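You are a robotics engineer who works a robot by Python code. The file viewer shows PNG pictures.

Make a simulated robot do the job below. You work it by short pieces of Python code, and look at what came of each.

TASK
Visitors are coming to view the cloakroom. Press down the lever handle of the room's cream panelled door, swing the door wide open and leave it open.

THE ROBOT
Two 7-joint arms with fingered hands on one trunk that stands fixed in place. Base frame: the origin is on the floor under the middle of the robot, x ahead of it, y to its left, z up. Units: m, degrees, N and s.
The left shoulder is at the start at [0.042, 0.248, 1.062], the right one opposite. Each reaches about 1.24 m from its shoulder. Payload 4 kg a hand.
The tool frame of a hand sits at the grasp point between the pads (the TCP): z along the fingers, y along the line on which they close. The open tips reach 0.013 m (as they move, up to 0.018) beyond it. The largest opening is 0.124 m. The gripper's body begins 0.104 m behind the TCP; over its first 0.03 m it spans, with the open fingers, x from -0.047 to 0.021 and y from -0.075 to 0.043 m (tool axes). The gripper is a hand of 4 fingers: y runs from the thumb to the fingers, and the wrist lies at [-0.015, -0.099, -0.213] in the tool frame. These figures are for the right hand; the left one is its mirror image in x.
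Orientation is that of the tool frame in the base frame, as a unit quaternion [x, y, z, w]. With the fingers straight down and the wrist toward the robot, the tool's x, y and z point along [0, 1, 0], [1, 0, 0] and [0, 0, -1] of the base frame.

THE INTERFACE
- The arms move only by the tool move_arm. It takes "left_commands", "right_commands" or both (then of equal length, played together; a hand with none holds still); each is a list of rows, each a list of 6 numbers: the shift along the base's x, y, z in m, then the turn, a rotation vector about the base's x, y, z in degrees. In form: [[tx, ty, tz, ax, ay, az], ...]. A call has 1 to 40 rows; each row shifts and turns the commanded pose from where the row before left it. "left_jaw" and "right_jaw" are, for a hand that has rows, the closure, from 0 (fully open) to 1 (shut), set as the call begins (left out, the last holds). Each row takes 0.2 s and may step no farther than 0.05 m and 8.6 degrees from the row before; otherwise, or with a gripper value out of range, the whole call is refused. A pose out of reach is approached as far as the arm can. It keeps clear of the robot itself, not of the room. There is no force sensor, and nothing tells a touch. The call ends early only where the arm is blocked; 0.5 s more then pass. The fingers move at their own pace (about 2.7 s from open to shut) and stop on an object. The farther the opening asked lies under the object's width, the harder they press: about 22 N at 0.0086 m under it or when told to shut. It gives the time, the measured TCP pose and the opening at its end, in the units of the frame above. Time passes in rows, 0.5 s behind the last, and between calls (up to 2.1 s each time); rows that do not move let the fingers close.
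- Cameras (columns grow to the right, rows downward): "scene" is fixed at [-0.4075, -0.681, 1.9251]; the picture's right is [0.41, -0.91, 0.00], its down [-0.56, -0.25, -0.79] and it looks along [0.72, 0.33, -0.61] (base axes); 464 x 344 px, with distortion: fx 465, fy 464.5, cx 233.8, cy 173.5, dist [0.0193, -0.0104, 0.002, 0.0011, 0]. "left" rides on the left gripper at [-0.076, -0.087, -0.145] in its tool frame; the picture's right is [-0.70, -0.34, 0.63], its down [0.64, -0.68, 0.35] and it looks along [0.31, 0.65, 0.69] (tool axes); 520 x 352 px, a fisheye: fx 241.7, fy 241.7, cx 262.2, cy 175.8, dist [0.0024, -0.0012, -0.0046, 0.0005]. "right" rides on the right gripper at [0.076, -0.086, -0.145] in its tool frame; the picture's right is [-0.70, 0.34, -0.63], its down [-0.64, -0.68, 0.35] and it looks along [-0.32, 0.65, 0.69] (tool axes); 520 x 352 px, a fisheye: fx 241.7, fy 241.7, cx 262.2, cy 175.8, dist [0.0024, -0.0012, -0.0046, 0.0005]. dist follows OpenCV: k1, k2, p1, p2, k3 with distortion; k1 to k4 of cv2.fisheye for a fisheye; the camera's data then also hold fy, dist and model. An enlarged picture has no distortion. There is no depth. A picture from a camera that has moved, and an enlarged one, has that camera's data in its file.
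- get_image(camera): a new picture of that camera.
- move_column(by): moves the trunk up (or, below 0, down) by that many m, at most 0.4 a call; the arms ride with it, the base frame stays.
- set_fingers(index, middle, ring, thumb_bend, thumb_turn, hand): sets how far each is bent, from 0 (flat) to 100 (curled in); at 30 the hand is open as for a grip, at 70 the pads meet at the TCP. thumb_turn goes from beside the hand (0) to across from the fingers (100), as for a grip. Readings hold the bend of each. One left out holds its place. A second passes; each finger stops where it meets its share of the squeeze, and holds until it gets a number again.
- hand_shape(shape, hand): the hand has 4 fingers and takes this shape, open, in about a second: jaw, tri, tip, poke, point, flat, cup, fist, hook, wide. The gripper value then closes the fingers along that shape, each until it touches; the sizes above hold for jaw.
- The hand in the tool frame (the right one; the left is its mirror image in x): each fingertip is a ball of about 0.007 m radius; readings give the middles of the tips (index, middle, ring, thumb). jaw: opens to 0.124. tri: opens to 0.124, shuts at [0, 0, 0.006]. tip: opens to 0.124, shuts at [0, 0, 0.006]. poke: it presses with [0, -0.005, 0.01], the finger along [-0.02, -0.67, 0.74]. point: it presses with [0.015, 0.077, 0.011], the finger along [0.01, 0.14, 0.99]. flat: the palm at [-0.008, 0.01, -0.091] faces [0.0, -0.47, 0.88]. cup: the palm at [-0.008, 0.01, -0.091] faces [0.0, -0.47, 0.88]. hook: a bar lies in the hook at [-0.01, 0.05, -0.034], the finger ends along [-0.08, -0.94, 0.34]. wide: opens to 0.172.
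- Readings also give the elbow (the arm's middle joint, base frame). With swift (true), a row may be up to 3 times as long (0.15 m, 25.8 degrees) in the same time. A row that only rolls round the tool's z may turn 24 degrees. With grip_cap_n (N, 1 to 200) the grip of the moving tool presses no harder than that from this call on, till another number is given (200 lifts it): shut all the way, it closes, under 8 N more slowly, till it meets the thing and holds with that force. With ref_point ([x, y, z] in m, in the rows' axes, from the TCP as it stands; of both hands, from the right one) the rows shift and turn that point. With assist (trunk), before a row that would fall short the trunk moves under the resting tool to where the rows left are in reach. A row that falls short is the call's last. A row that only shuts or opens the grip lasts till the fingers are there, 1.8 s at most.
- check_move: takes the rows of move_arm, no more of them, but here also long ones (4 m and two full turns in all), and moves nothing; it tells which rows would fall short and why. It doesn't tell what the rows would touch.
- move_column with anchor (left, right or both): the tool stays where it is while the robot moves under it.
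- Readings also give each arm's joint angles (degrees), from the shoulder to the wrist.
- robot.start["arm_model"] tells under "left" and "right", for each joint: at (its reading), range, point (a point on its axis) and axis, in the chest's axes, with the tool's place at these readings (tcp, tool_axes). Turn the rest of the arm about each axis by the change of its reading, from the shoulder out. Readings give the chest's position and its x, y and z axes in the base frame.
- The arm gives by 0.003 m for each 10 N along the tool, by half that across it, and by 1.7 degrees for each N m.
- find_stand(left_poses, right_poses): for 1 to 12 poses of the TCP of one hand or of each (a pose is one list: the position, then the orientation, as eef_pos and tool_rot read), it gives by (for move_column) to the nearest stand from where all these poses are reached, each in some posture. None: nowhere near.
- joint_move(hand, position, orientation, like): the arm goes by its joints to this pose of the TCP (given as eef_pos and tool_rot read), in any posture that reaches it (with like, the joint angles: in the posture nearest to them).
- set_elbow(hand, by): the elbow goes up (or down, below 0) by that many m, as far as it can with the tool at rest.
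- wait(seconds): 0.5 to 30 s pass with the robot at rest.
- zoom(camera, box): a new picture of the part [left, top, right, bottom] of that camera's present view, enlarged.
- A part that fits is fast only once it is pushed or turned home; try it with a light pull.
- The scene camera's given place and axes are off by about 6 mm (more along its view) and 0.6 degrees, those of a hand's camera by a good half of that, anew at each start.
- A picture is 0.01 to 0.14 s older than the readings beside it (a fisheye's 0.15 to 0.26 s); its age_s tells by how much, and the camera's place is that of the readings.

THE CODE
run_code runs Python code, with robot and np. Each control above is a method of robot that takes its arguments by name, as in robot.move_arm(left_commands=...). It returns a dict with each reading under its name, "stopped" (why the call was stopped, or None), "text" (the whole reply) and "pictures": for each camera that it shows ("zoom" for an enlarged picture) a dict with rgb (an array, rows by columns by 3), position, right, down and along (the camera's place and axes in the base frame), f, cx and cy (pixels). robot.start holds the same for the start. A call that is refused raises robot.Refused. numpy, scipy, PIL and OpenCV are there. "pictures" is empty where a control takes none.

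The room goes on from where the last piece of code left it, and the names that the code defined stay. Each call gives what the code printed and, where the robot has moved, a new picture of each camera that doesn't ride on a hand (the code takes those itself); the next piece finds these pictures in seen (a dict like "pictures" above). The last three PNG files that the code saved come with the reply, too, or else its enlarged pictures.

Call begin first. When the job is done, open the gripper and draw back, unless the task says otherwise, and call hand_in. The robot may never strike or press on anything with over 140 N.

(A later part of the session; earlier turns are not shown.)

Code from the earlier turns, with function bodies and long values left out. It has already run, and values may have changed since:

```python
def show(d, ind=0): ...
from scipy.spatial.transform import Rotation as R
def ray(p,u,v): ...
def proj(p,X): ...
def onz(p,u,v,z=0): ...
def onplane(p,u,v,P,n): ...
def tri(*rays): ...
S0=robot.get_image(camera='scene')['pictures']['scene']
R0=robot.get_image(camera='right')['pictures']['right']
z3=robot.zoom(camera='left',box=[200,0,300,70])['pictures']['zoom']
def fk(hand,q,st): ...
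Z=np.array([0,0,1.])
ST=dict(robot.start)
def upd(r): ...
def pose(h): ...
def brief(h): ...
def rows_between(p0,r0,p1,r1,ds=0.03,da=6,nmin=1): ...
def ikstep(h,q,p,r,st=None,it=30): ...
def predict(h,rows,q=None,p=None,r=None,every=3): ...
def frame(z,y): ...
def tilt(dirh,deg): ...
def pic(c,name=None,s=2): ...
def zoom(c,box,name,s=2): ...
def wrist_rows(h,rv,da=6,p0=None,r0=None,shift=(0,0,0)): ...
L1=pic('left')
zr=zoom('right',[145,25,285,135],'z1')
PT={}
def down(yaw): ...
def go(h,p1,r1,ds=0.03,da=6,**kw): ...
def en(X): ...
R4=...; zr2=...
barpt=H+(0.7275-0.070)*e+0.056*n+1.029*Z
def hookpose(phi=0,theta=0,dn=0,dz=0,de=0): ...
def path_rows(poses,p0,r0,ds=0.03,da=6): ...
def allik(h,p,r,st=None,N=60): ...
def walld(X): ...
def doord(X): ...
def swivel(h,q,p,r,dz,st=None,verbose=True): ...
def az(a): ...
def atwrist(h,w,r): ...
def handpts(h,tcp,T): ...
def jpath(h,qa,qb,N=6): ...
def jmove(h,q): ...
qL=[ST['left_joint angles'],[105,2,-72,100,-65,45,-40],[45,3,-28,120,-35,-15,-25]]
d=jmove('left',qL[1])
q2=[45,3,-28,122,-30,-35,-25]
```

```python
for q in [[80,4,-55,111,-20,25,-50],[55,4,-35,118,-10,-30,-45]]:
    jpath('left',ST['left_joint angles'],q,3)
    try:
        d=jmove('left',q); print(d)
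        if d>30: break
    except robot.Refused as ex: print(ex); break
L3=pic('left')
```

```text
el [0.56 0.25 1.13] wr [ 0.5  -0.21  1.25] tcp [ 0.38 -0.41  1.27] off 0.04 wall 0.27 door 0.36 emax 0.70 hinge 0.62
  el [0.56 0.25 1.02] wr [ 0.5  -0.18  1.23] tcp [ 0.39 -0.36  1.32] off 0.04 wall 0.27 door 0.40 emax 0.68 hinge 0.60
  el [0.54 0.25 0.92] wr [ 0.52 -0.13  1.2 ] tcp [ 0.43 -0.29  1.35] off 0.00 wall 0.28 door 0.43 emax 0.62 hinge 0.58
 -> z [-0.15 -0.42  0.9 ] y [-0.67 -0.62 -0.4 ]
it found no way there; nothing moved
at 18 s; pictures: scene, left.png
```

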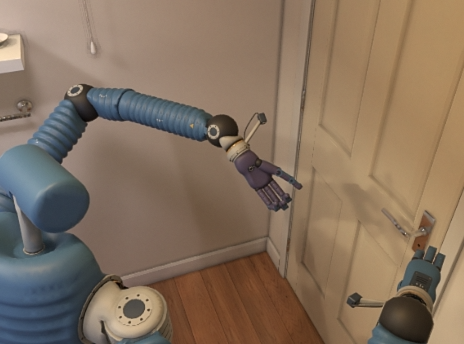

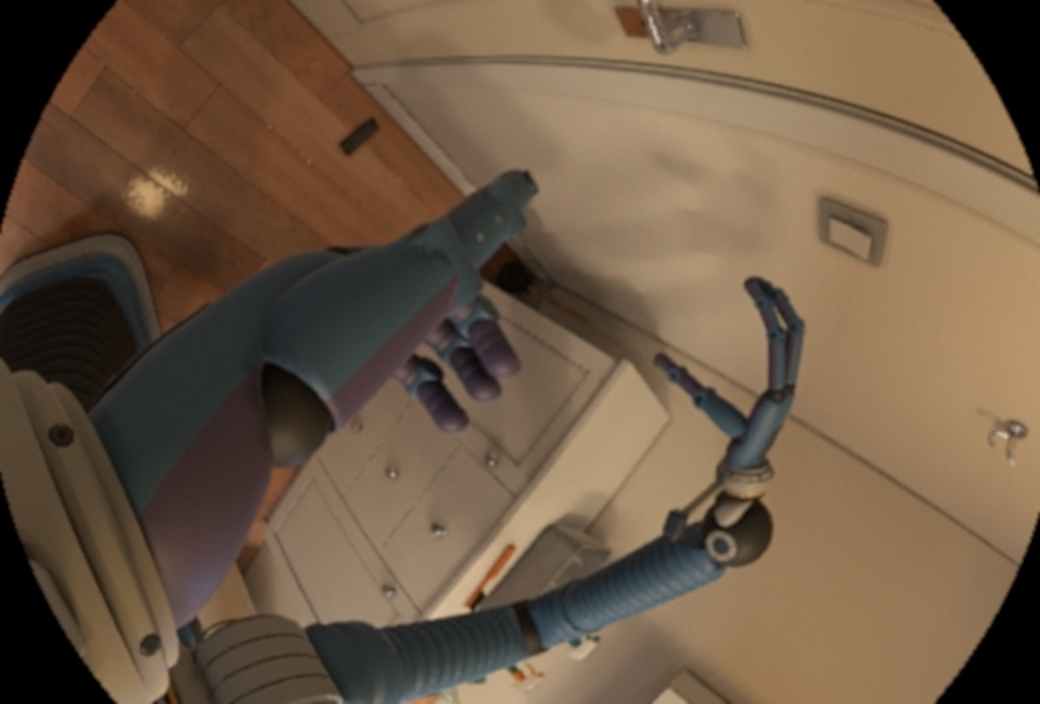

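```python
p,r=pose('left'); q=swivel('left',ST['left_joint angles'],p,r,-0.5)
for by in [-0.2,-0.2]:
    rr=upd(robot.set_elbow(hand='left',by=by)); brief('left')
print(rr['text'][:300])
```

```text
sw [107.   3. -75. 100. -61.  42. -42.] [0.55 0.24 1.15] wall 0.28
  sw [ 98.  -1. -65. 100. -74.  53. -37.] [0.56 0.21 1.07] wall 0.30
  sw [ 88.  -6. -56. 100. -84.  64. -34.] [0.55 0.16 0.99] wall 0.34
  sw [ 77. -15. -45. 100. -96.  79. -34.] [0.51 0.09 0.91] wall 0.42
limit [  70.  -23.  -38.  100. -104.   90.  -36.]
left t 19.9 pos [ 0.4165 -0.4353  1.2136] z [-0.5926 -0.7951  0.129 ] y [ 0.2145 -0.3102 -0.9262] elbow [0.557, 0.1961, 1.0415] q [94.7, -2.2, -61.1, 100.8, -77.7, 56.9, -34.4] stopped None
left t 21.8 pos [ 0.4181 -0.4344  1.2133] z [-0.5914 -0.7958  0.1301] y [ 0.2155 -0.3115 -0.9255] elbow [0.4697, 0.0264, 0.861] q [70.2, -23.1, -37.0, 100.8, -104.2, 90.9, -35.2] stopped None
time: 21.8
left_eef_pos: [0.4181, -0.4344, 1.2133]
left_tool_rot: [-0.318, -0.578, 0.745, 0.102]
left_grip_width: 0.0399
left_shape: hook
left_bend: [57.0, 52.0, 57.0, 100.0, 13.0]
left_fingertips: [[-0.0065, 0.0381, -0.0171], [0.0107, 0.0419, -0.0088], [0.0267, 0.0359, -0.0151], [-0.0585, 0.0678, -
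at 22 s; pictures: scene
```

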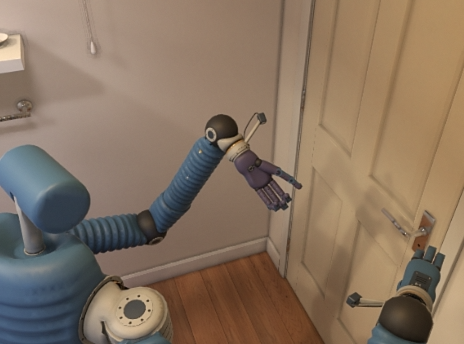

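```python
def jrows(h,qb,frac=1.0,N=12):
    qa=np.array(ST[h+'_joint angles']); qb=qa+(np.array(qb,float)-qa)*frac
    p0,r0=pose(h); off=p0-fk(h,qa,ST)[1]; poses=[]
    for s in np.linspace(0,1,N+1)[1:]:
        P,t,T,_=fk(h,qa+(qb-qa)*s,ST); poses.append((t+off,R.from_matrix(T)))
    return path_rows(poses,p0,r0,0.04,7.5)
qP=[-12,14,-8,135,-105,45,85]
jpath('left',ST['left_joint angles'],qP,8)
rows=jrows('left',qP,0.4,10); predict('left',rows); t=robot.check_move(left_commands=rows)['text']; print(len(rows),t)
if t.startswith('every'):
    upd(robot.move_arm(left_commands=rows)); brief('left')
```

```text
el [0.44 0.06 0.78] wr [ 0.56 -0.16  1.19] tcp [ 0.49 -0.38  1.18] off 0.07 wall 0.49 door 0.32 emax 0.59 hinge 0.53
  el [0.39 0.1  0.71] wr [ 0.58 -0.09  1.1 ] tcp [ 0.56 -0.32  1.12] off 0.13 wall 0.49 door 0.35 emax 0.52 hinge 0.49
  el [0.33 0.15 0.64] wr [ 0.58 -0.03  1.01] tcp [ 0.6  -0.26  1.04] off 0.17 wall 0.43 door 0.38 emax 0.46 hinge 0.51
  el [0.25 0.19 0.59] wr [0.56 0.04 0.92] tcp [ 0.62 -0.19  0.95] off 0.18 wall 0.40 door 0.41 emax 0.41 hinge 0.49
  el [0.17 0.24 0.56] wr [0.52 0.1  0.85] tcp [ 0.62 -0.12  0.86] off 0.16 wall 0.40 door 0.46 emax 0.36 hinge 0.52
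  el [0.07 0.28 0.54] wr [0.47 0.15 0.79] tcp [ 0.59 -0.05  0.78] off 0.12 wall 0.39 door 0.52 emax 0.39 hinge 0.59
  el [-0.02  0.32  0.55] wr [0.4  0.2  0.75] tcp [0.54 0.01 0.71] off 0.07 wall 0.39 door 0.58 emax 0.42 hinge 0.67
  el [-0.1   0.37  0.58] wr [0.34 0.24 0.72] tcp [0.48 0.06 0.67] off 0.00 wall 0.41 door 0.65 emax 0.45 hinge 0.72
 -> z [ 0.75 -0.45 -0.49] y [-0.07 -0.79  0.61]
2 q [  65.  -21.  -35.  102. -105.   89.  -29.] elbow [0.45 0.04 0.82] wrist [ 0.54 -0.19  1.23] err 0.000
5 q [  59.  -20.  -33.  104. -105.   87.  -22.] elbow [0.43 0.05 0.78] wrist [ 0.56 -0.16  1.19] err 0.000
8 q [  54.  -18.  -30.  106. -106.   85.  -15.] elbow [0.41 0.06 0.74] wrist [ 0.58 -0.13  1.15] err 0.000
11 q [  49.  -17.  -28.  108. -107.   83.   -8.] elbow [0.38 0.08 0.71] wrist [ 0.59 -0.1   1.1 ] err 0.000
14 q [  43.  -16.  -25.  110. -107.   82.   -2.] elbow [0.35 0.09 0.67] wrist [ 0.59 -0.07  1.06] err 0.000
17 q [  38.  -15.  -23.  112. -108.   80.    5.] elbow [0.31 0.1  0.65] wrist [ 0.59 -0.04  1.02] err 0.000
19 q [  34.  -15.  -21.  113. -108.   80.   10.] elbow [0.29 0.1  0.63] wrist [ 0.59 -0.02  0.99] err 0.000
20 every row is in reach
left fingertips at the last pose, as now bent (base frame): [[0.589, -0.257, 0.981], [0.577, -0.265, 0.995], [0.568, -0.255, 1.008], [0.594, -0.251, 0.915]]
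left t 26.4 pos [ 0.6142 -0.2487  1.0116] z [ 0.3743 -0.8237  0.4259] y [-0.6171 -0.5641 -0.5485] elbow [0.4317, 0.3708, 0.74] q [56.7, 16.7, -50.8, 114.3, -87.5, 38.5, 16.9] stopped None
at 26 s; pictures: scene
```

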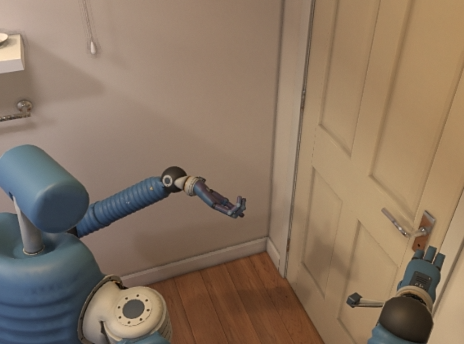

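```python
qP=[-15,16,-8,132,-105,40,100]
for frac in [0.25,0.33,0.5,1.0]:
    upd(robot.set_elbow(hand='left',by=-0.06 if ST['left_elbow'][2]>0.63 else -0.01)); print('elbow',ST['left_elbow'],ST['left_joint angles'])
    rows=jrows('left',qP,frac,4); t=robot.check_move(left_commands=rows)['text']
    if not t.startswith('every'): print(t); break
    upd(robot.move_arm(left_commands=rows)); brief('left'); wd=walld(ST['left_elbow']); print('wall',wd)
    if wd<0.24: break
L3=pic('left')
```

```text
elbow [0.3968, 0.3057, 0.6819] [48.6, 8.8, -40.7, 114.3, -94.0, 50.7, 16.6]
left t 29.4 pos [ 0.6301 -0.1717  0.9125] z [ 0.6612 -0.7135  0.2318] y [-0.7091 -0.6952 -0.1176] elbow [0.3062, 0.3716, 0.6284] q [37.1, 16.3, -38.5, 118.7, -94.0, 39.9, 39.2] stopped None
wall 0.3644179765477894
elbow [0.2953, 0.356, 0.6223] [35.5, 14.3, -36.4, 118.6, -95.0, 42.6, 38.6]
left t 31.7 pos [ 0.6099 -0.0914  0.8059] z [ 0.7902 -0.6111 -0.0461] y [-0.5725 -0.7629  0.3002] elbow [0.1779, 0.4016, 0.5802] q [21.1, 19.1, -30.8, 122.9, -95.9, 36.1, 58.9] stopped None
wall 0.43432306625423184
elbow [0.1632, 0.38, 0.5733] [19.4, 16.3, -28.3, 122.9, -97.0, 39.6, 58.1]
left t 34.3 pos [ 0.5571 -0.0083  0.6984] z [ 0.768  -0.5331 -0.3549] y [-0.2488 -0.759   0.6017] elbow [0.0321, 0.4154, 0.5678] q [3.8, 20.3, -21.1, 127.0, -99.0, 35.3, 79.5] stopped None
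wall 0.5280607643538614
elbow [0.0214, 0.3904, 0.56] [2.5, 17.0, -18.7, 127.0, -99.7, 38.9, 78.5]
left t 36.4 pos [0.4678 0.0751 0.6095] z [ 0.6306 -0.4708 -0.617 ] y [ 0.1774 -0.6865  0.7052] elbow [-0.1197, 0.406, 0.5921] q [-14.5, 18.3, -9.6, 131.6, -104.2, 37.1, 100.0] stopped None
wall 0.6424027224184026
at 36 s; pictures: scene, left.png
```

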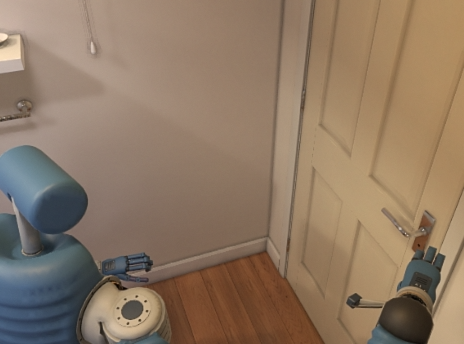

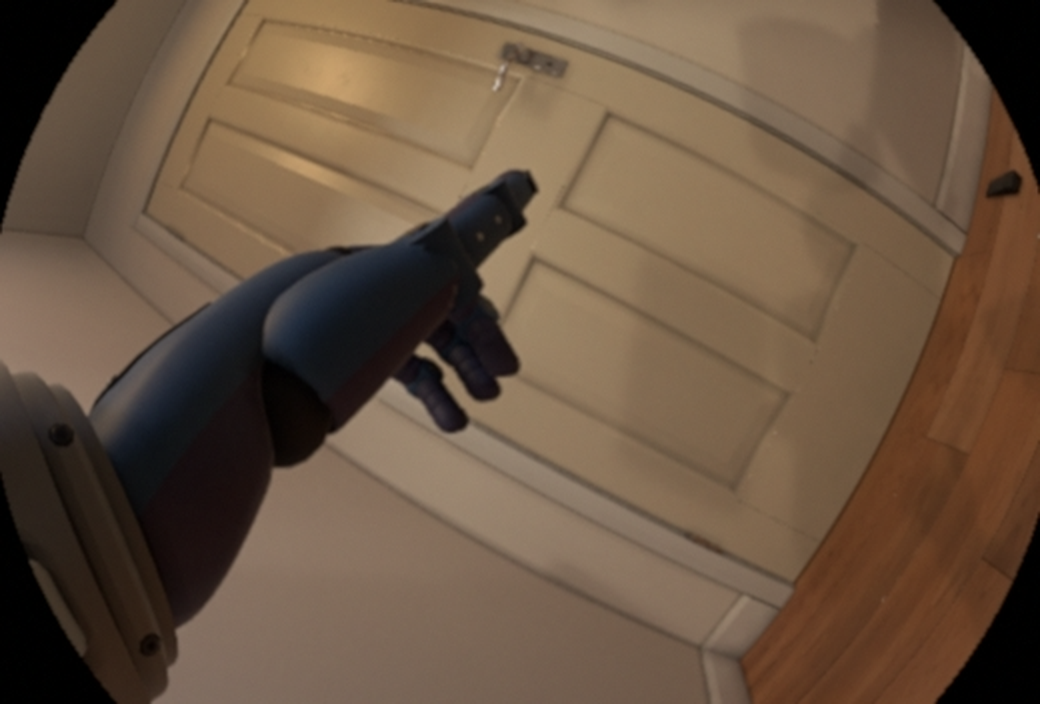

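```python
p,r=pose('left')
go('left',p+np.array([-0.12,0.10,0.0]),r)
L4=pic('left')
c=proj(L4,[1.16,-0.265,0.25]); print(c)
zh=zoom('left',[c[0]-35,c[1]-35,c[0]+35,c[1]+35],'z1',1)
c=proj(L4,PT['bend']); print(c)
zl=zoom('left',[c[0]-30,max(0,c[1]-30),c[0]+30,max(0,c[1]-30)+60],'z2',2)
```

```text
left t 38.9 pos [0.3491 0.1746 0.6124] z [ 0.6334 -0.468  -0.6162] y [ 0.1765 -0.688   0.7039] elbow [-0.2606, 0.4611, 0.6961] q [-35.0, 23.8, 4.5, 137.9, -79.2, 38.2, 78.4] stopped None
[343.0172 260.8371]
[265.6106  42.5047]
at 39 s; pictures: scene, left.png, z1.png, z2.png
```

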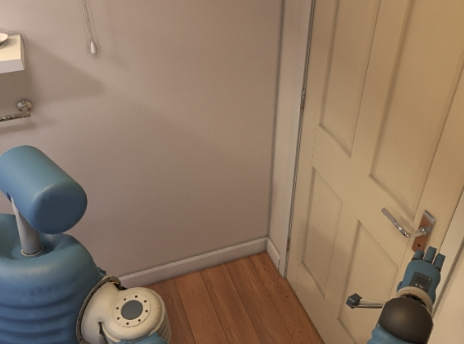

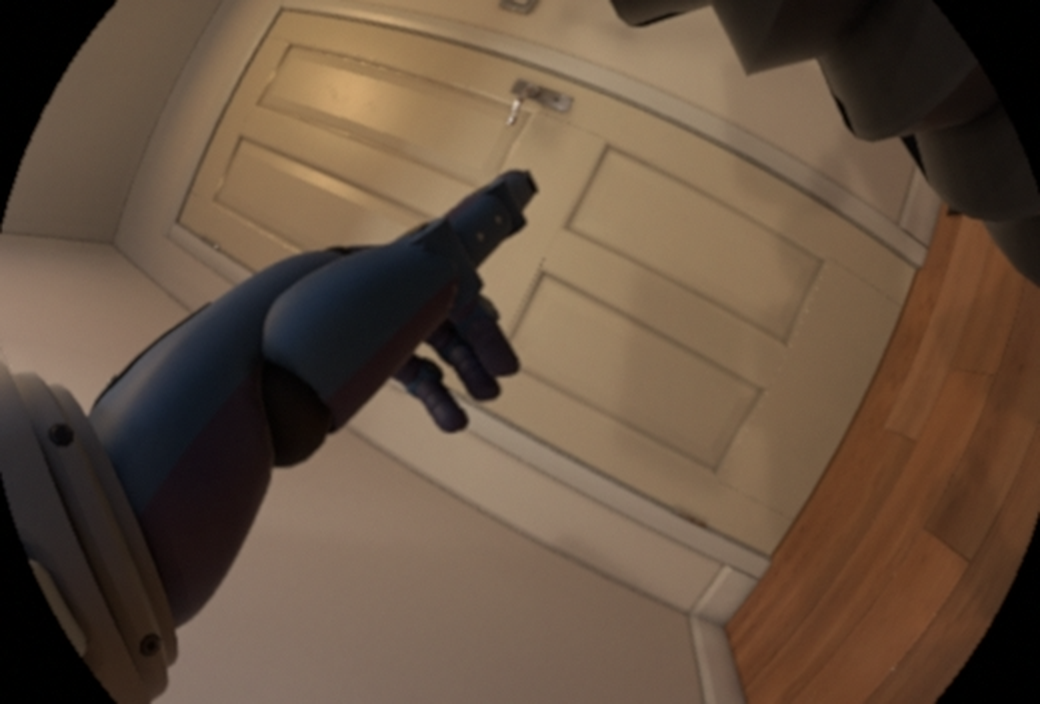

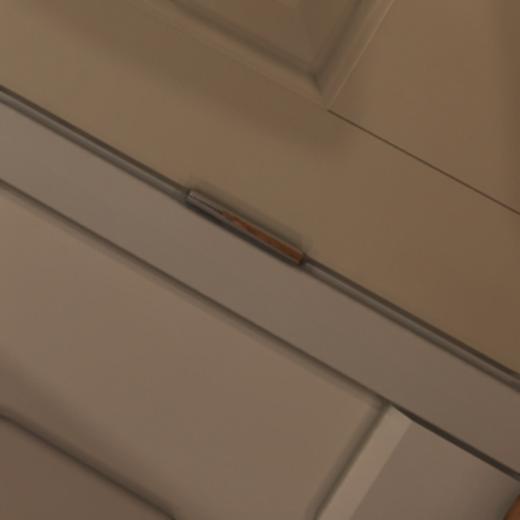

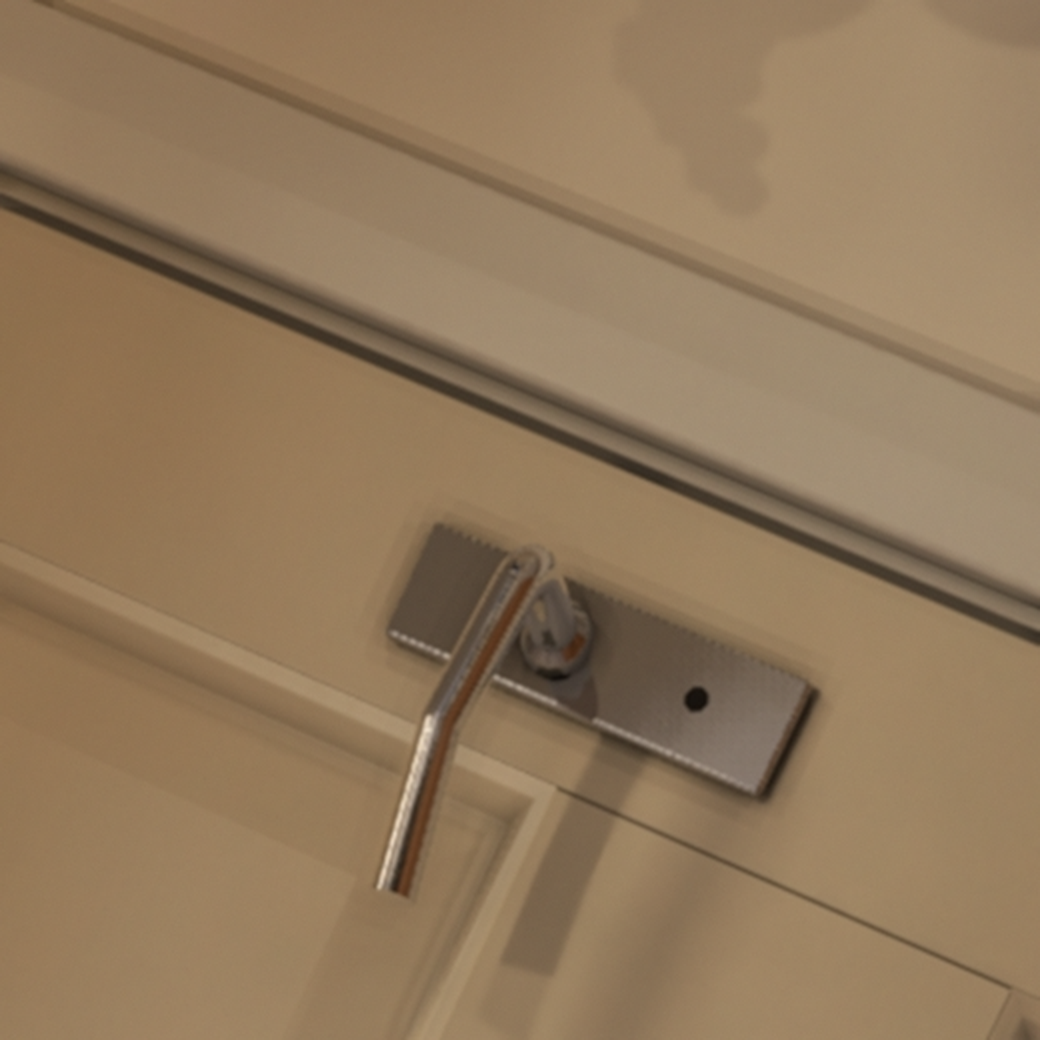

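```python
def tri2(*rays):
    A=np.zeros((2,2));b=np.zeros(2)
    for o,d in rays:
        d=d[:2]/np.linalg.norm(d[:2]); M=np.eye(2)-np.outer(d,d);A+=M;b+=M@o[:2]
    X=np.linalg.solve(A,b); return X,[round(float((X-o[:2])@np.array([-d[1],d[0]])/np.linalg.norm(d[:2])),4) for o,d in rays]
print(tri2(ray(zh,247,227),ray(z3,262,230),ray(R4,262/2,20/2),ray(R0,320/2,226/2),ray(L1,974/2,313/2)))
for k,uv in [('tip',(394,890)),('mid',(441,718)),('sp',(556,637))]:
    print(k,PT[k],proj(zl,PT[k])*2,uv)
p0,r0=pose('right')
pS,rS=hookpose(dn=0.10,dz=0.035)
A1=atwrist('right',[0.36,-0.58,1.18],tilt(az(-15),35))
rows=path_rows([A1],p0,r0); q,p,r=predict('right',rows); print(A1[0],doord(A1[0]),robot.check_move(right_commands=rows)['text'])
q=swivel('right',q,p,r,-0.45)
```

```text
(array([ 1.1397, -0.2667]), [0.0006, 0.0005, -0.0004, 0.0013, -0.0018])
tip [ 0.6814 -0.6557  1.0221] [374.9683 898.4001] (394, 890)
mid [ 0.6394 -0.69    1.0298] [423.1481 728.5465] (441, 718)
sp [ 0.6352 -0.7714  1.0243] [546.7135 646.0867] (556, 637)
2 q [100. 128. -69. 128.  82. -35.  21.] elbow [-0.25 -0.68  1.07] wrist [ 0.2  -0.7   1.23] err 0.000
5 q [104. 119. -73. 131.  55. -36.  45.] elbow [-0.18 -0.72  1.05] wrist [ 0.27 -0.65  1.21] err 0.000
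8 q [111. 109. -82. 132.  31. -42.  63.] elbow [-0.1  -0.75  1.04] wrist [ 0.34 -0.6   1.19] err 0.000
9 q [112. 106. -85. 132.  24. -44.  69.] elbow [-0.07 -0.76  1.04] wrist [ 0.36 -0.58  1.18] err 0.000
[ 0.5873 -0.6254  1.1389] 0.13934589813452347 every row is in reach
right fingertips at the last pose, as now bent (base frame): [[0.635, -0.629, 1.19], [0.631, -0.646, 1.19], [0.623, -0.661, 1.194], [0.554, -0.616, 1.079]]
  sw [ 147.  107. -113.  132.   29.  -49.   55.] [-0.03 -0.75  0.96] wall 1.40
limit [ 169.  112. -129.  132.   32.  -53.   45.]
at 39 s; pictures: scene
```

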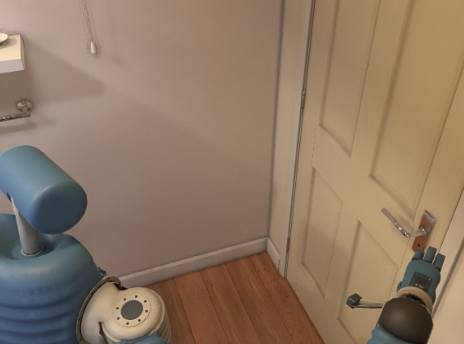

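```python
HX=np.array([1.140,-0.267,0])
p0,r0=pose('right')
A1=atwrist('right',[0.34,-0.56,1.22],tilt(az(5),45))
A2=atwrist('right',[0.47,-0.40,1.16],tilt(az(0),35))
rows=path_rows([A1,A2],p0,r0); q,p,r=predict('right',rows); print(doord(A1[0]),doord(A2[0]),robot.check_move(right_commands=rows)['text'])
go('right',*A1)
```

```text
2 q [102. 128. -68. 128.  94. -39.  10.] elbow [-0.26 -0.68  1.06] wrist [ 0.19 -0.7   1.24] err 0.000
5 q [100. 121. -67. 131.  83. -35.  23.] elbow [-0.2  -0.71  1.07] wrist [ 0.25 -0.65  1.23] err 0.000
8 q [100. 112. -68. 133.  69. -34.  37.] elbow [-0.13 -0.74  1.07] wrist [ 0.3  -0.59  1.22] err 0.000
11 q [102. 103. -72. 134.  51. -37.  52.] elbow [-0.04 -0.76  1.07] wrist [ 0.36 -0.54  1.21] err 0.000
14 q [103.  92. -76. 135.  30. -44.  69.] elbow [ 0.05 -0.77  1.07] wrist [ 0.41 -0.47  1.19] err 0.000
17 q [100.  81. -78. 133.  14. -53.  79.] elbow [ 0.16 -0.75  1.07] wrist [ 0.47 -0.4   1.16] err 0.000
0.23026759659180102 0.22959003469931705 every row is in reach
right fingertips at the last pose, as now bent (base frame): [[0.748, -0.377, 1.17], [0.748, -0.394, 1.17], [0.744, -0.411, 1.174], [0.665, -0.386, 1.059]]
right t 42.4 pos [ 0.5607 -0.525   1.137 ] z [ 0.7057  0.0622 -0.7058] y [0.7031 0.0614 0.7085] elbow [-0.0699, -0.759, 1.0643] q [103.8, 105.9, -71.8, 134.1, 59.0, -35.6, 44.2] stopped None
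at 42 s; pictures: scene
```

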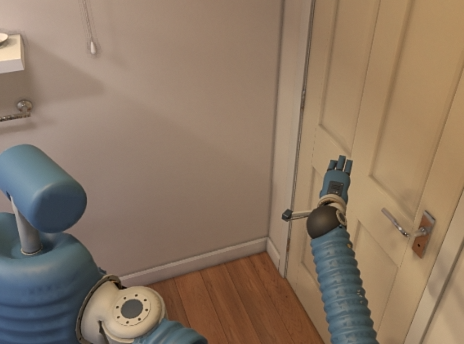

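```python
A2=atwrist('right',[0.49,-0.37,1.14],tilt(az(-5),35))
go('right',*A2)
p,r=pose('right'); q=swivel('right',ST['right_joint angles'],p,r,-0.42); print(q.round(0))
R5=pic('right')
```

```text
right t 44.7 pos [ 0.7216 -0.3779  1.1001] z [ 0.8168 -0.073  -0.5723] y [ 0.57   -0.0512  0.82  ] elbow [0.1951, -0.7439, 1.0673] q [97.7, 76.5, -78.0, 132.6, 9.4, -61.7, 81.6] stopped None
  sw [ 65.  72. -42. 132.  11. -63.  70.] [ 0.21 -0.73  0.99] wall 1.21
  sw [ 51.  63. -23. 132.  12. -65.  58.] [ 0.23 -0.7   0.91] wall 1.18
  sw [ 45.  52. -12. 132.  13. -68.  45.] [ 0.26 -0.65  0.82] wall 1.12
  sw [ 42.  38.  -2. 132.  13. -71.  29.] [ 0.3  -0.56  0.74] wall 1.03
limit [ 59. -23.  34. 132.   4. -83. -40.]
[ 59. -23.  34. 132.   4. -83. -40.]
at 45 s; pictures: scene, right.png
```

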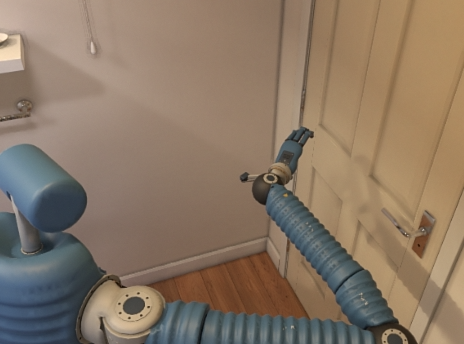

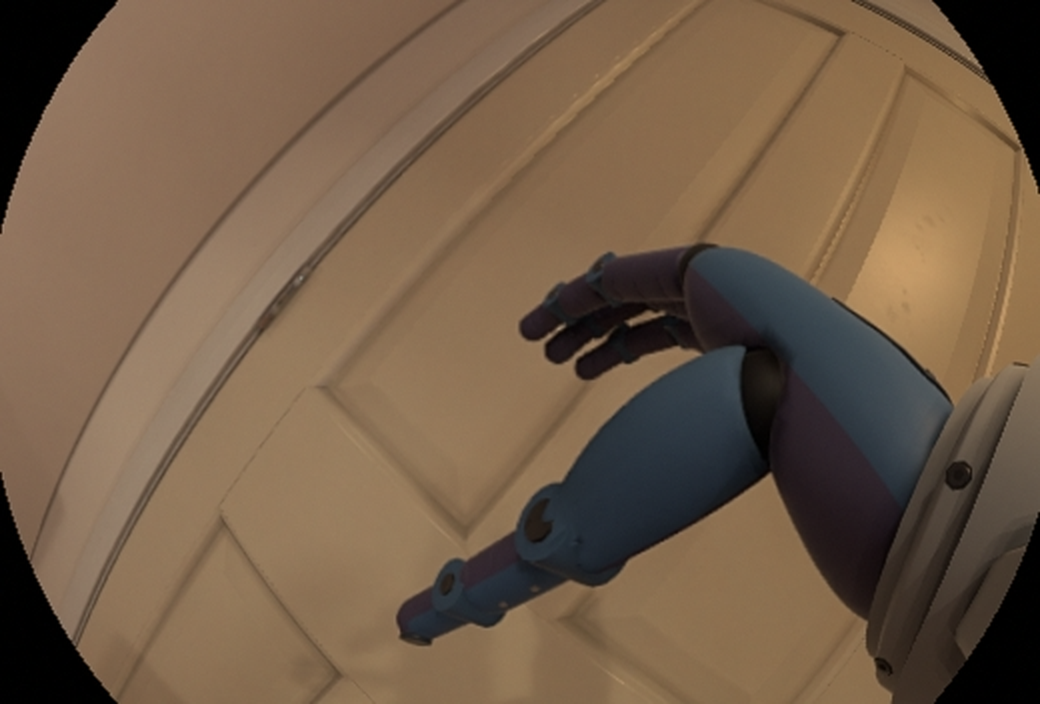

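```python
for by in [-0.17,-0.16]:
    upd(robot.set_elbow(hand='right',by=by)); brief('right')
upd(robot.hand_shape(shape='hook',hand='right')); upd(robot.wait(seconds=1.0)); print(ST['right_fingertips'],ST['right_bend'],ST['right_grip_width'])
p0,r0=pose('right')
pS,rS=hookpose(dn=0.09,dz=0.035)
rows=path_rows([(pS,rS)],p0,r0); q,p,r=predict('right',rows); print(robot.check_move(right_commands=rows)['text'])
seq2=[hookpose(dz=0.035),hookpose(),hookpose(20),hookpose(45),hookpose(45,4),hookpose(0,5),hookpose(0,12),hookpose(0,20),hookpose(0,25),hookpose(0,30)]
for s in seq2:
    q,p,r=predict('right',path_rows([s],p,r),q,p,r,every=99)
rows=path_rows([(pS,rS)]+seq2,p0,r0,0.2,30); print(len(rows),robot.check_move(right_commands=rows)['text'])
```

```text
right t 47.4 pos [ 0.7221 -0.3778  1.0996] z [ 0.8165 -0.0722 -0.5728] y [ 0.5706 -0.05    0.8197] elbow [0.2381, -0.7091, 0.9104] q [53.4, 63.8, -25.2, 132.6, 12.5, -65.6, 59.2] stopped None
right t 49.1 pos [ 0.7221 -0.3774  1.1   ] z [ 0.8165 -0.0722 -0.5728] y [ 0.5706 -0.05    0.8197] elbow [0.303, -0.5726, 0.7503] q [43.4, 39.0, -3.2, 132.6, 13.5, -72.0, 30.5] stopped None
[[0.0068, 0.0376, -0.0166], [-0.0109, 0.0416, -0.0097], [-0.0278, 0.0359, -0.0148], [0.0579, 0.0676, -0.0467]] [57.0, 52.0, 56.0, 100.0, 14.0] 0.0402
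2 q [ 32.  40.   4. 136.   1. -69.  33.] elbow [ 0.23 -0.58  0.71] wrist [ 0.46 -0.4   1.1 ] err 0.000
5 q [ 22.  38.  11. 137. -12. -65.  35.] elbow [ 0.17 -0.57  0.68] wrist [ 0.44 -0.42  1.05] err 0.000
8 q [ 15.  33.  18. 136. -26. -60.  39.] elbow [ 0.12 -0.54  0.64] wrist [ 0.43 -0.46  1.  ] err 0.000
9 q [ 13.  31.  20. 135. -30. -58.  40.] elbow [ 0.11 -0.53  0.63] wrist [ 0.43 -0.47  0.99] err 0.000
every row is in reach
right fingertips at the last pose, as now bent (base frame): [[0.604, -0.617, 1.045], [0.598, -0.636, 1.046], [0.58, -0.642, 1.042], [0.628, -0.568, 1.083]]
2 q [ 18.  34.  19. 123. -29. -52.  43.] elbow [ 0.14 -0.55  0.65] wrist [ 0.49 -0.53  0.99] err 0.000
1 q [ 16.  31.  20. 123. -33. -49.  45.] elbow [ 0.13 -0.53  0.63] wrist [ 0.49 -0.53  0.95] err 0.000
3 q [  7.  41.  20. 123. -30. -48.  36.] elbow [ 0.06 -0.59  0.68] wrist [ 0.47 -0.55  0.93] err 0.000
4 q [ -6.  53.  23. 123. -25. -47.  24.] elbow [-0.01 -0.67  0.76] wrist [ 0.44 -0.58  0.93] err 0.000
1 q [ -6.  50.  21. 129. -28. -55.  22.] elbow [-0.01 -0.65  0.74] wrist [ 0.42 -0.53  0.93] err 0.000
7 q [ 15.  29.  17. 129. -40. -57.  45.] elbow [ 0.12 -0.51  0.62] wrist [ 0.47 -0.47  0.95] err 0.000
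2 q [ 15.  23.  10. 135. -52. -66.  41.] elbow [ 0.13 -0.46  0.59] wrist [ 0.45 -0.39  0.95] err 0.000
2 q [ 18.  16.  -0. 139. -69. -74.  36.] elbow [ 0.15 -0.39  0.57] wrist [ 0.44 -0.29  0.95] err 0.000
1 q [ 19.  11.  -7. 140. -81. -79.  34.] elbow [ 0.17 -0.34  0.57] wrist [ 0.44 -0.23  0.95] err 0.000
1 q [ 21.   6. -15. 138. -93. -83.  32.] elbow [ 0.18 -0.3   0.56] wrist [ 0.44 -0.17  0.95] err 0.000
13 every row is in reach
right fingertips at the last pose, as now bent (base frame): [[0.525, -0.388, 1.009], [0.509, -0.402, 1.01], [0.491, -0.399, 1.007], [0.569, -0.358, 1.048]]
at 52 s; pictures: scene
```

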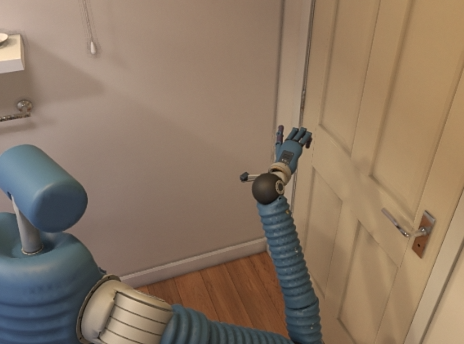

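```python
go('right',pS,rS,ds=0.025)
R6=pic('right')
def look(theta=0):
    Rd=R.from_rotvec(-Z*np.radians(theta)); X=HX+Rd.apply(barpt-HX)
    c=proj(S0,X); a=zoom('scene',[c[0]-45,c[1]-35,min(464,c[0]+45),c[1]+35],'z1')
    c=proj(L4,X); b=zoom('left',[c[0]-35,max(0,c[1]-35),c[0]+35,max(0,c[1]-35)+70],'z2')
    return a,b
a,b=look()
```

```text
right t 54.7 pos [ 0.6005 -0.6249  1.0012] z [ 0.661  -0.6672 -0.3434] y [ 0.2441 -0.2415  0.9392] elbow [0.1102, -0.5248, 0.6253] q [13.0, 31.0, 19.9, 135.5, -29.9, -58.3, 39.3] stopped None
at 55 s; pictures: scene, right.png, z1.png, z2.png
```

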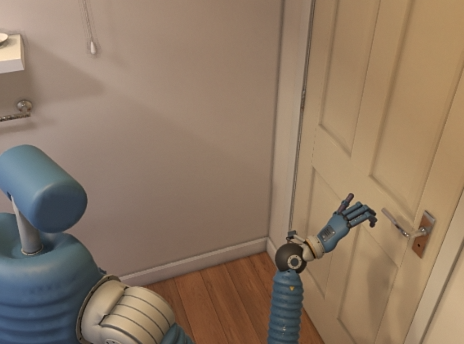

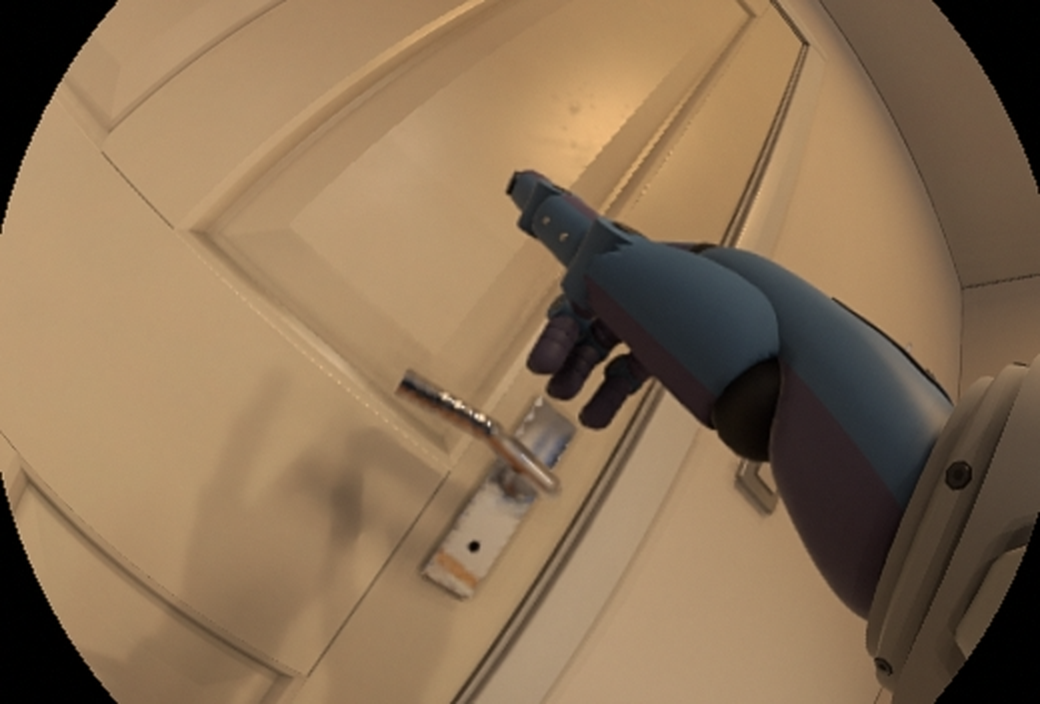

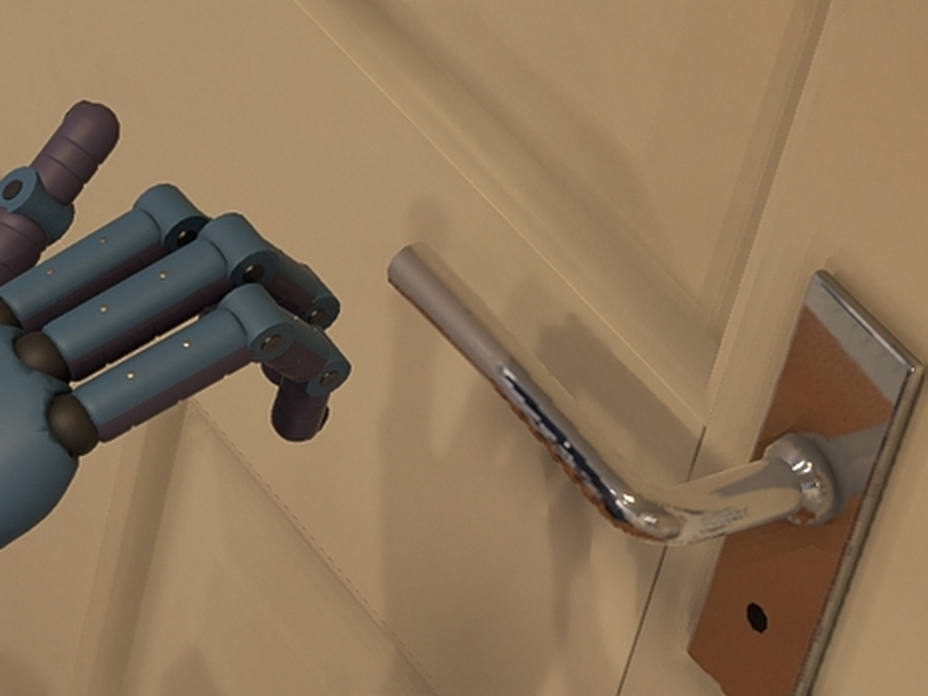

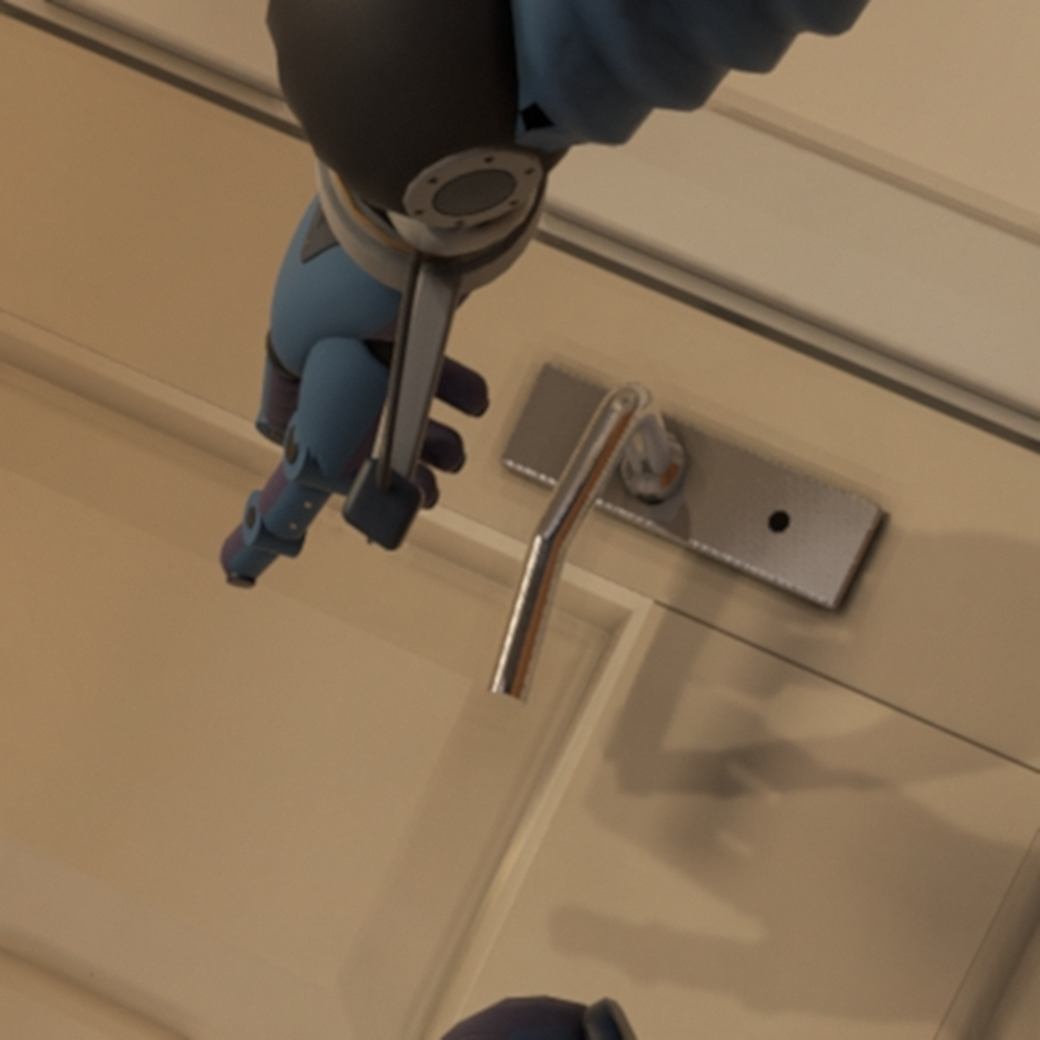

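```python
for k,uv,uv1,uv2 in [('tip',(404,381),(152,322),(290,160)),('mid',(495,428),(412,510),(410,305)),('sp',(515,484),(706,598),(722,582)),('BL',(422,572),(481,749),(433,785))]:
    X,er=tri(ray(R6,uv[0]/2,uv[1]/2),ray(zr,uv1[0]/2,uv1[1]/2),ray(zr2,uv2[0]/2,uv2[1]/2)); print(k,en(X),er,proj(R6,PT[k])*2,uv)
go('right',*hookpose(dn=0.07,dz=0.045),ds=0.02)
go('right',*hookpose(dn=-0.011,dz=0.045),ds=0.012)
R7=pic('right'); a,b=look()
```

```text
tip [0.6141 0.0502 1.0197] [0.0039, 0.0014, 0.0028] [406.2085 369.1477] (404, 381)
mid [0.6688 0.0573 1.0291] [0.0028, 0.0018, 0.0012] [492.3831 420.5961] (495, 428)
sp [ 0.7283 -0.      1.0216] [0.0035, 0.0006, 0.0032] [517.8392 475.6598] (515, 484)
BL [ 0.7091 -0.0008  0.9342] [0.0021, 0.001, 0.0025] [423.1327 567.0099] (422, 572)
right t 56.1 pos [ 0.6152 -0.6361  1.0174] z [ 0.6624 -0.6647 -0.3456] y [ 0.2453 -0.2435  0.9384] elbow [0.1284, -0.5363, 0.638] q [16.0, 32.4, 19.4, 133.4, -28.5, -58.9, 38.5] stopped None
right t 57.9 pos [ 0.6734 -0.6949  1.0148] z [ 0.6633 -0.667  -0.3394] y [ 0.2372 -0.2427  0.9407] elbow [0.1571, -0.551, 0.6533] q [20.2, 34.6, 19.4, 122.9, -28.1, -52.4, 41.5] stopped None
at 58 s; pictures: scene, right.png, z1.png, z2.png
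```

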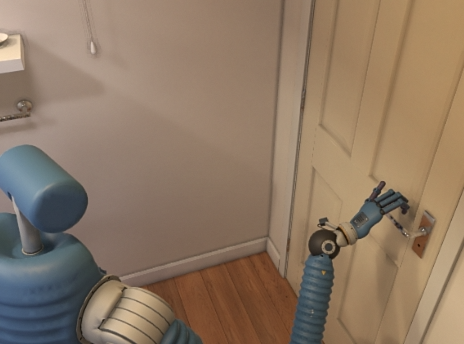

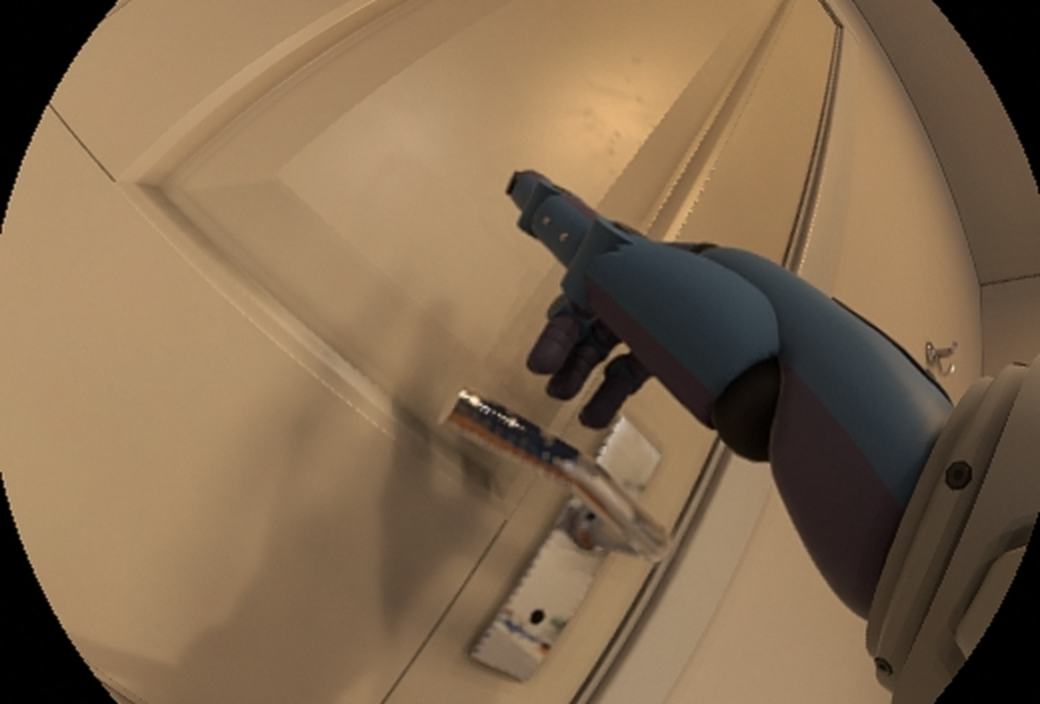

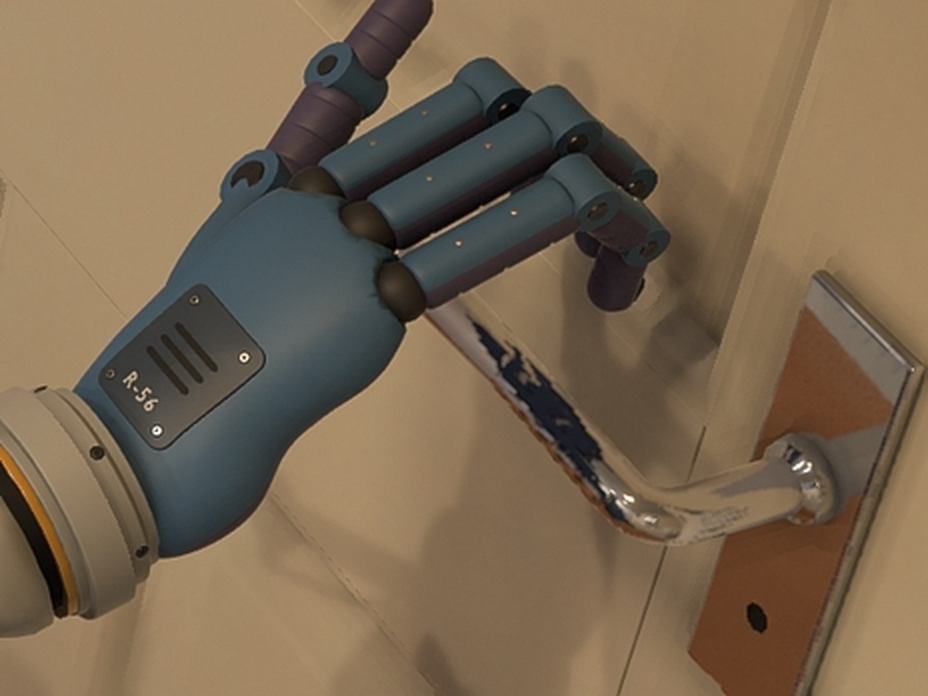

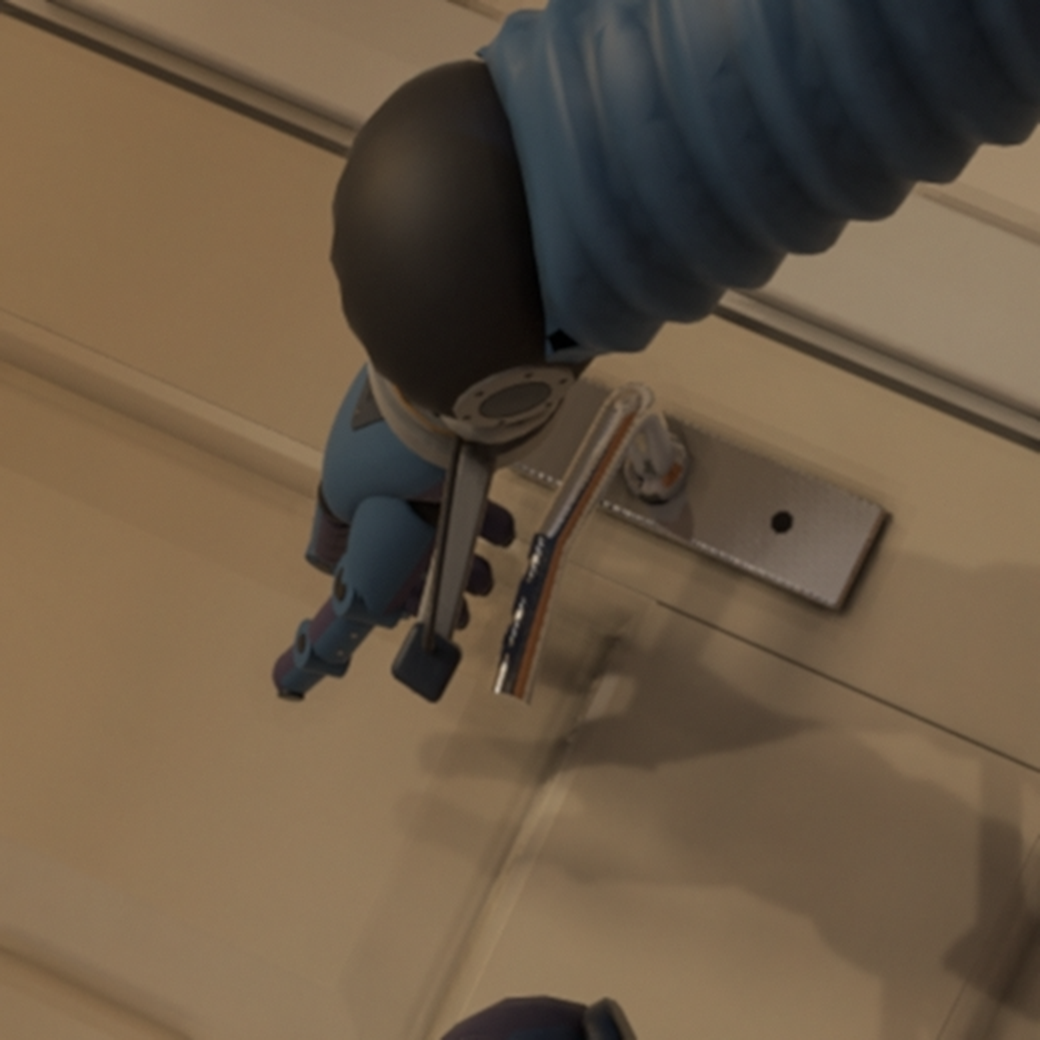

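```python
go('right',*hookpose(dn=-0.011,dz=0.012),ds=0.008)
go('right',*hookpose(dn=-0.004,dz=0.0),ds=0.005)
print(ST['right_fingertips'],ST['right_bend'])
R8=pic('right'); a,b=look()
```

```text
right t 59.4 pos [ 0.672  -0.6945  0.9842] z [ 0.6639 -0.6662 -0.3398] y [ 0.2385 -0.242   0.9405] elbow [0.1406, -0.5383, 0.6368] q [17.4, 32.6, 20.0, 122.5, -31.1, -49.5, 43.8] stopped None
right t 60.5 pos [ 0.6682 -0.69    0.968 ] z [ 0.6587 -0.6674 -0.3474] y [ 0.2465 -0.2448  0.9377] elbow [0.1326, -0.5302, 0.6322] q [16.2, 31.5, 20.0, 122.9, -31.9, -49.2, 43.8] stopped None
[[0.007, 0.04, -0.016], [-0.0109, 0.0416, -0.0097], [-0.0278, 0.0359, -0.0148], [0.0579, 0.0676, -0.0467]] [55.0, 52.0, 56.0, 100.0, 14.0]
at 61 s; pictures: scene, right.png, z1.png, z2.png
```

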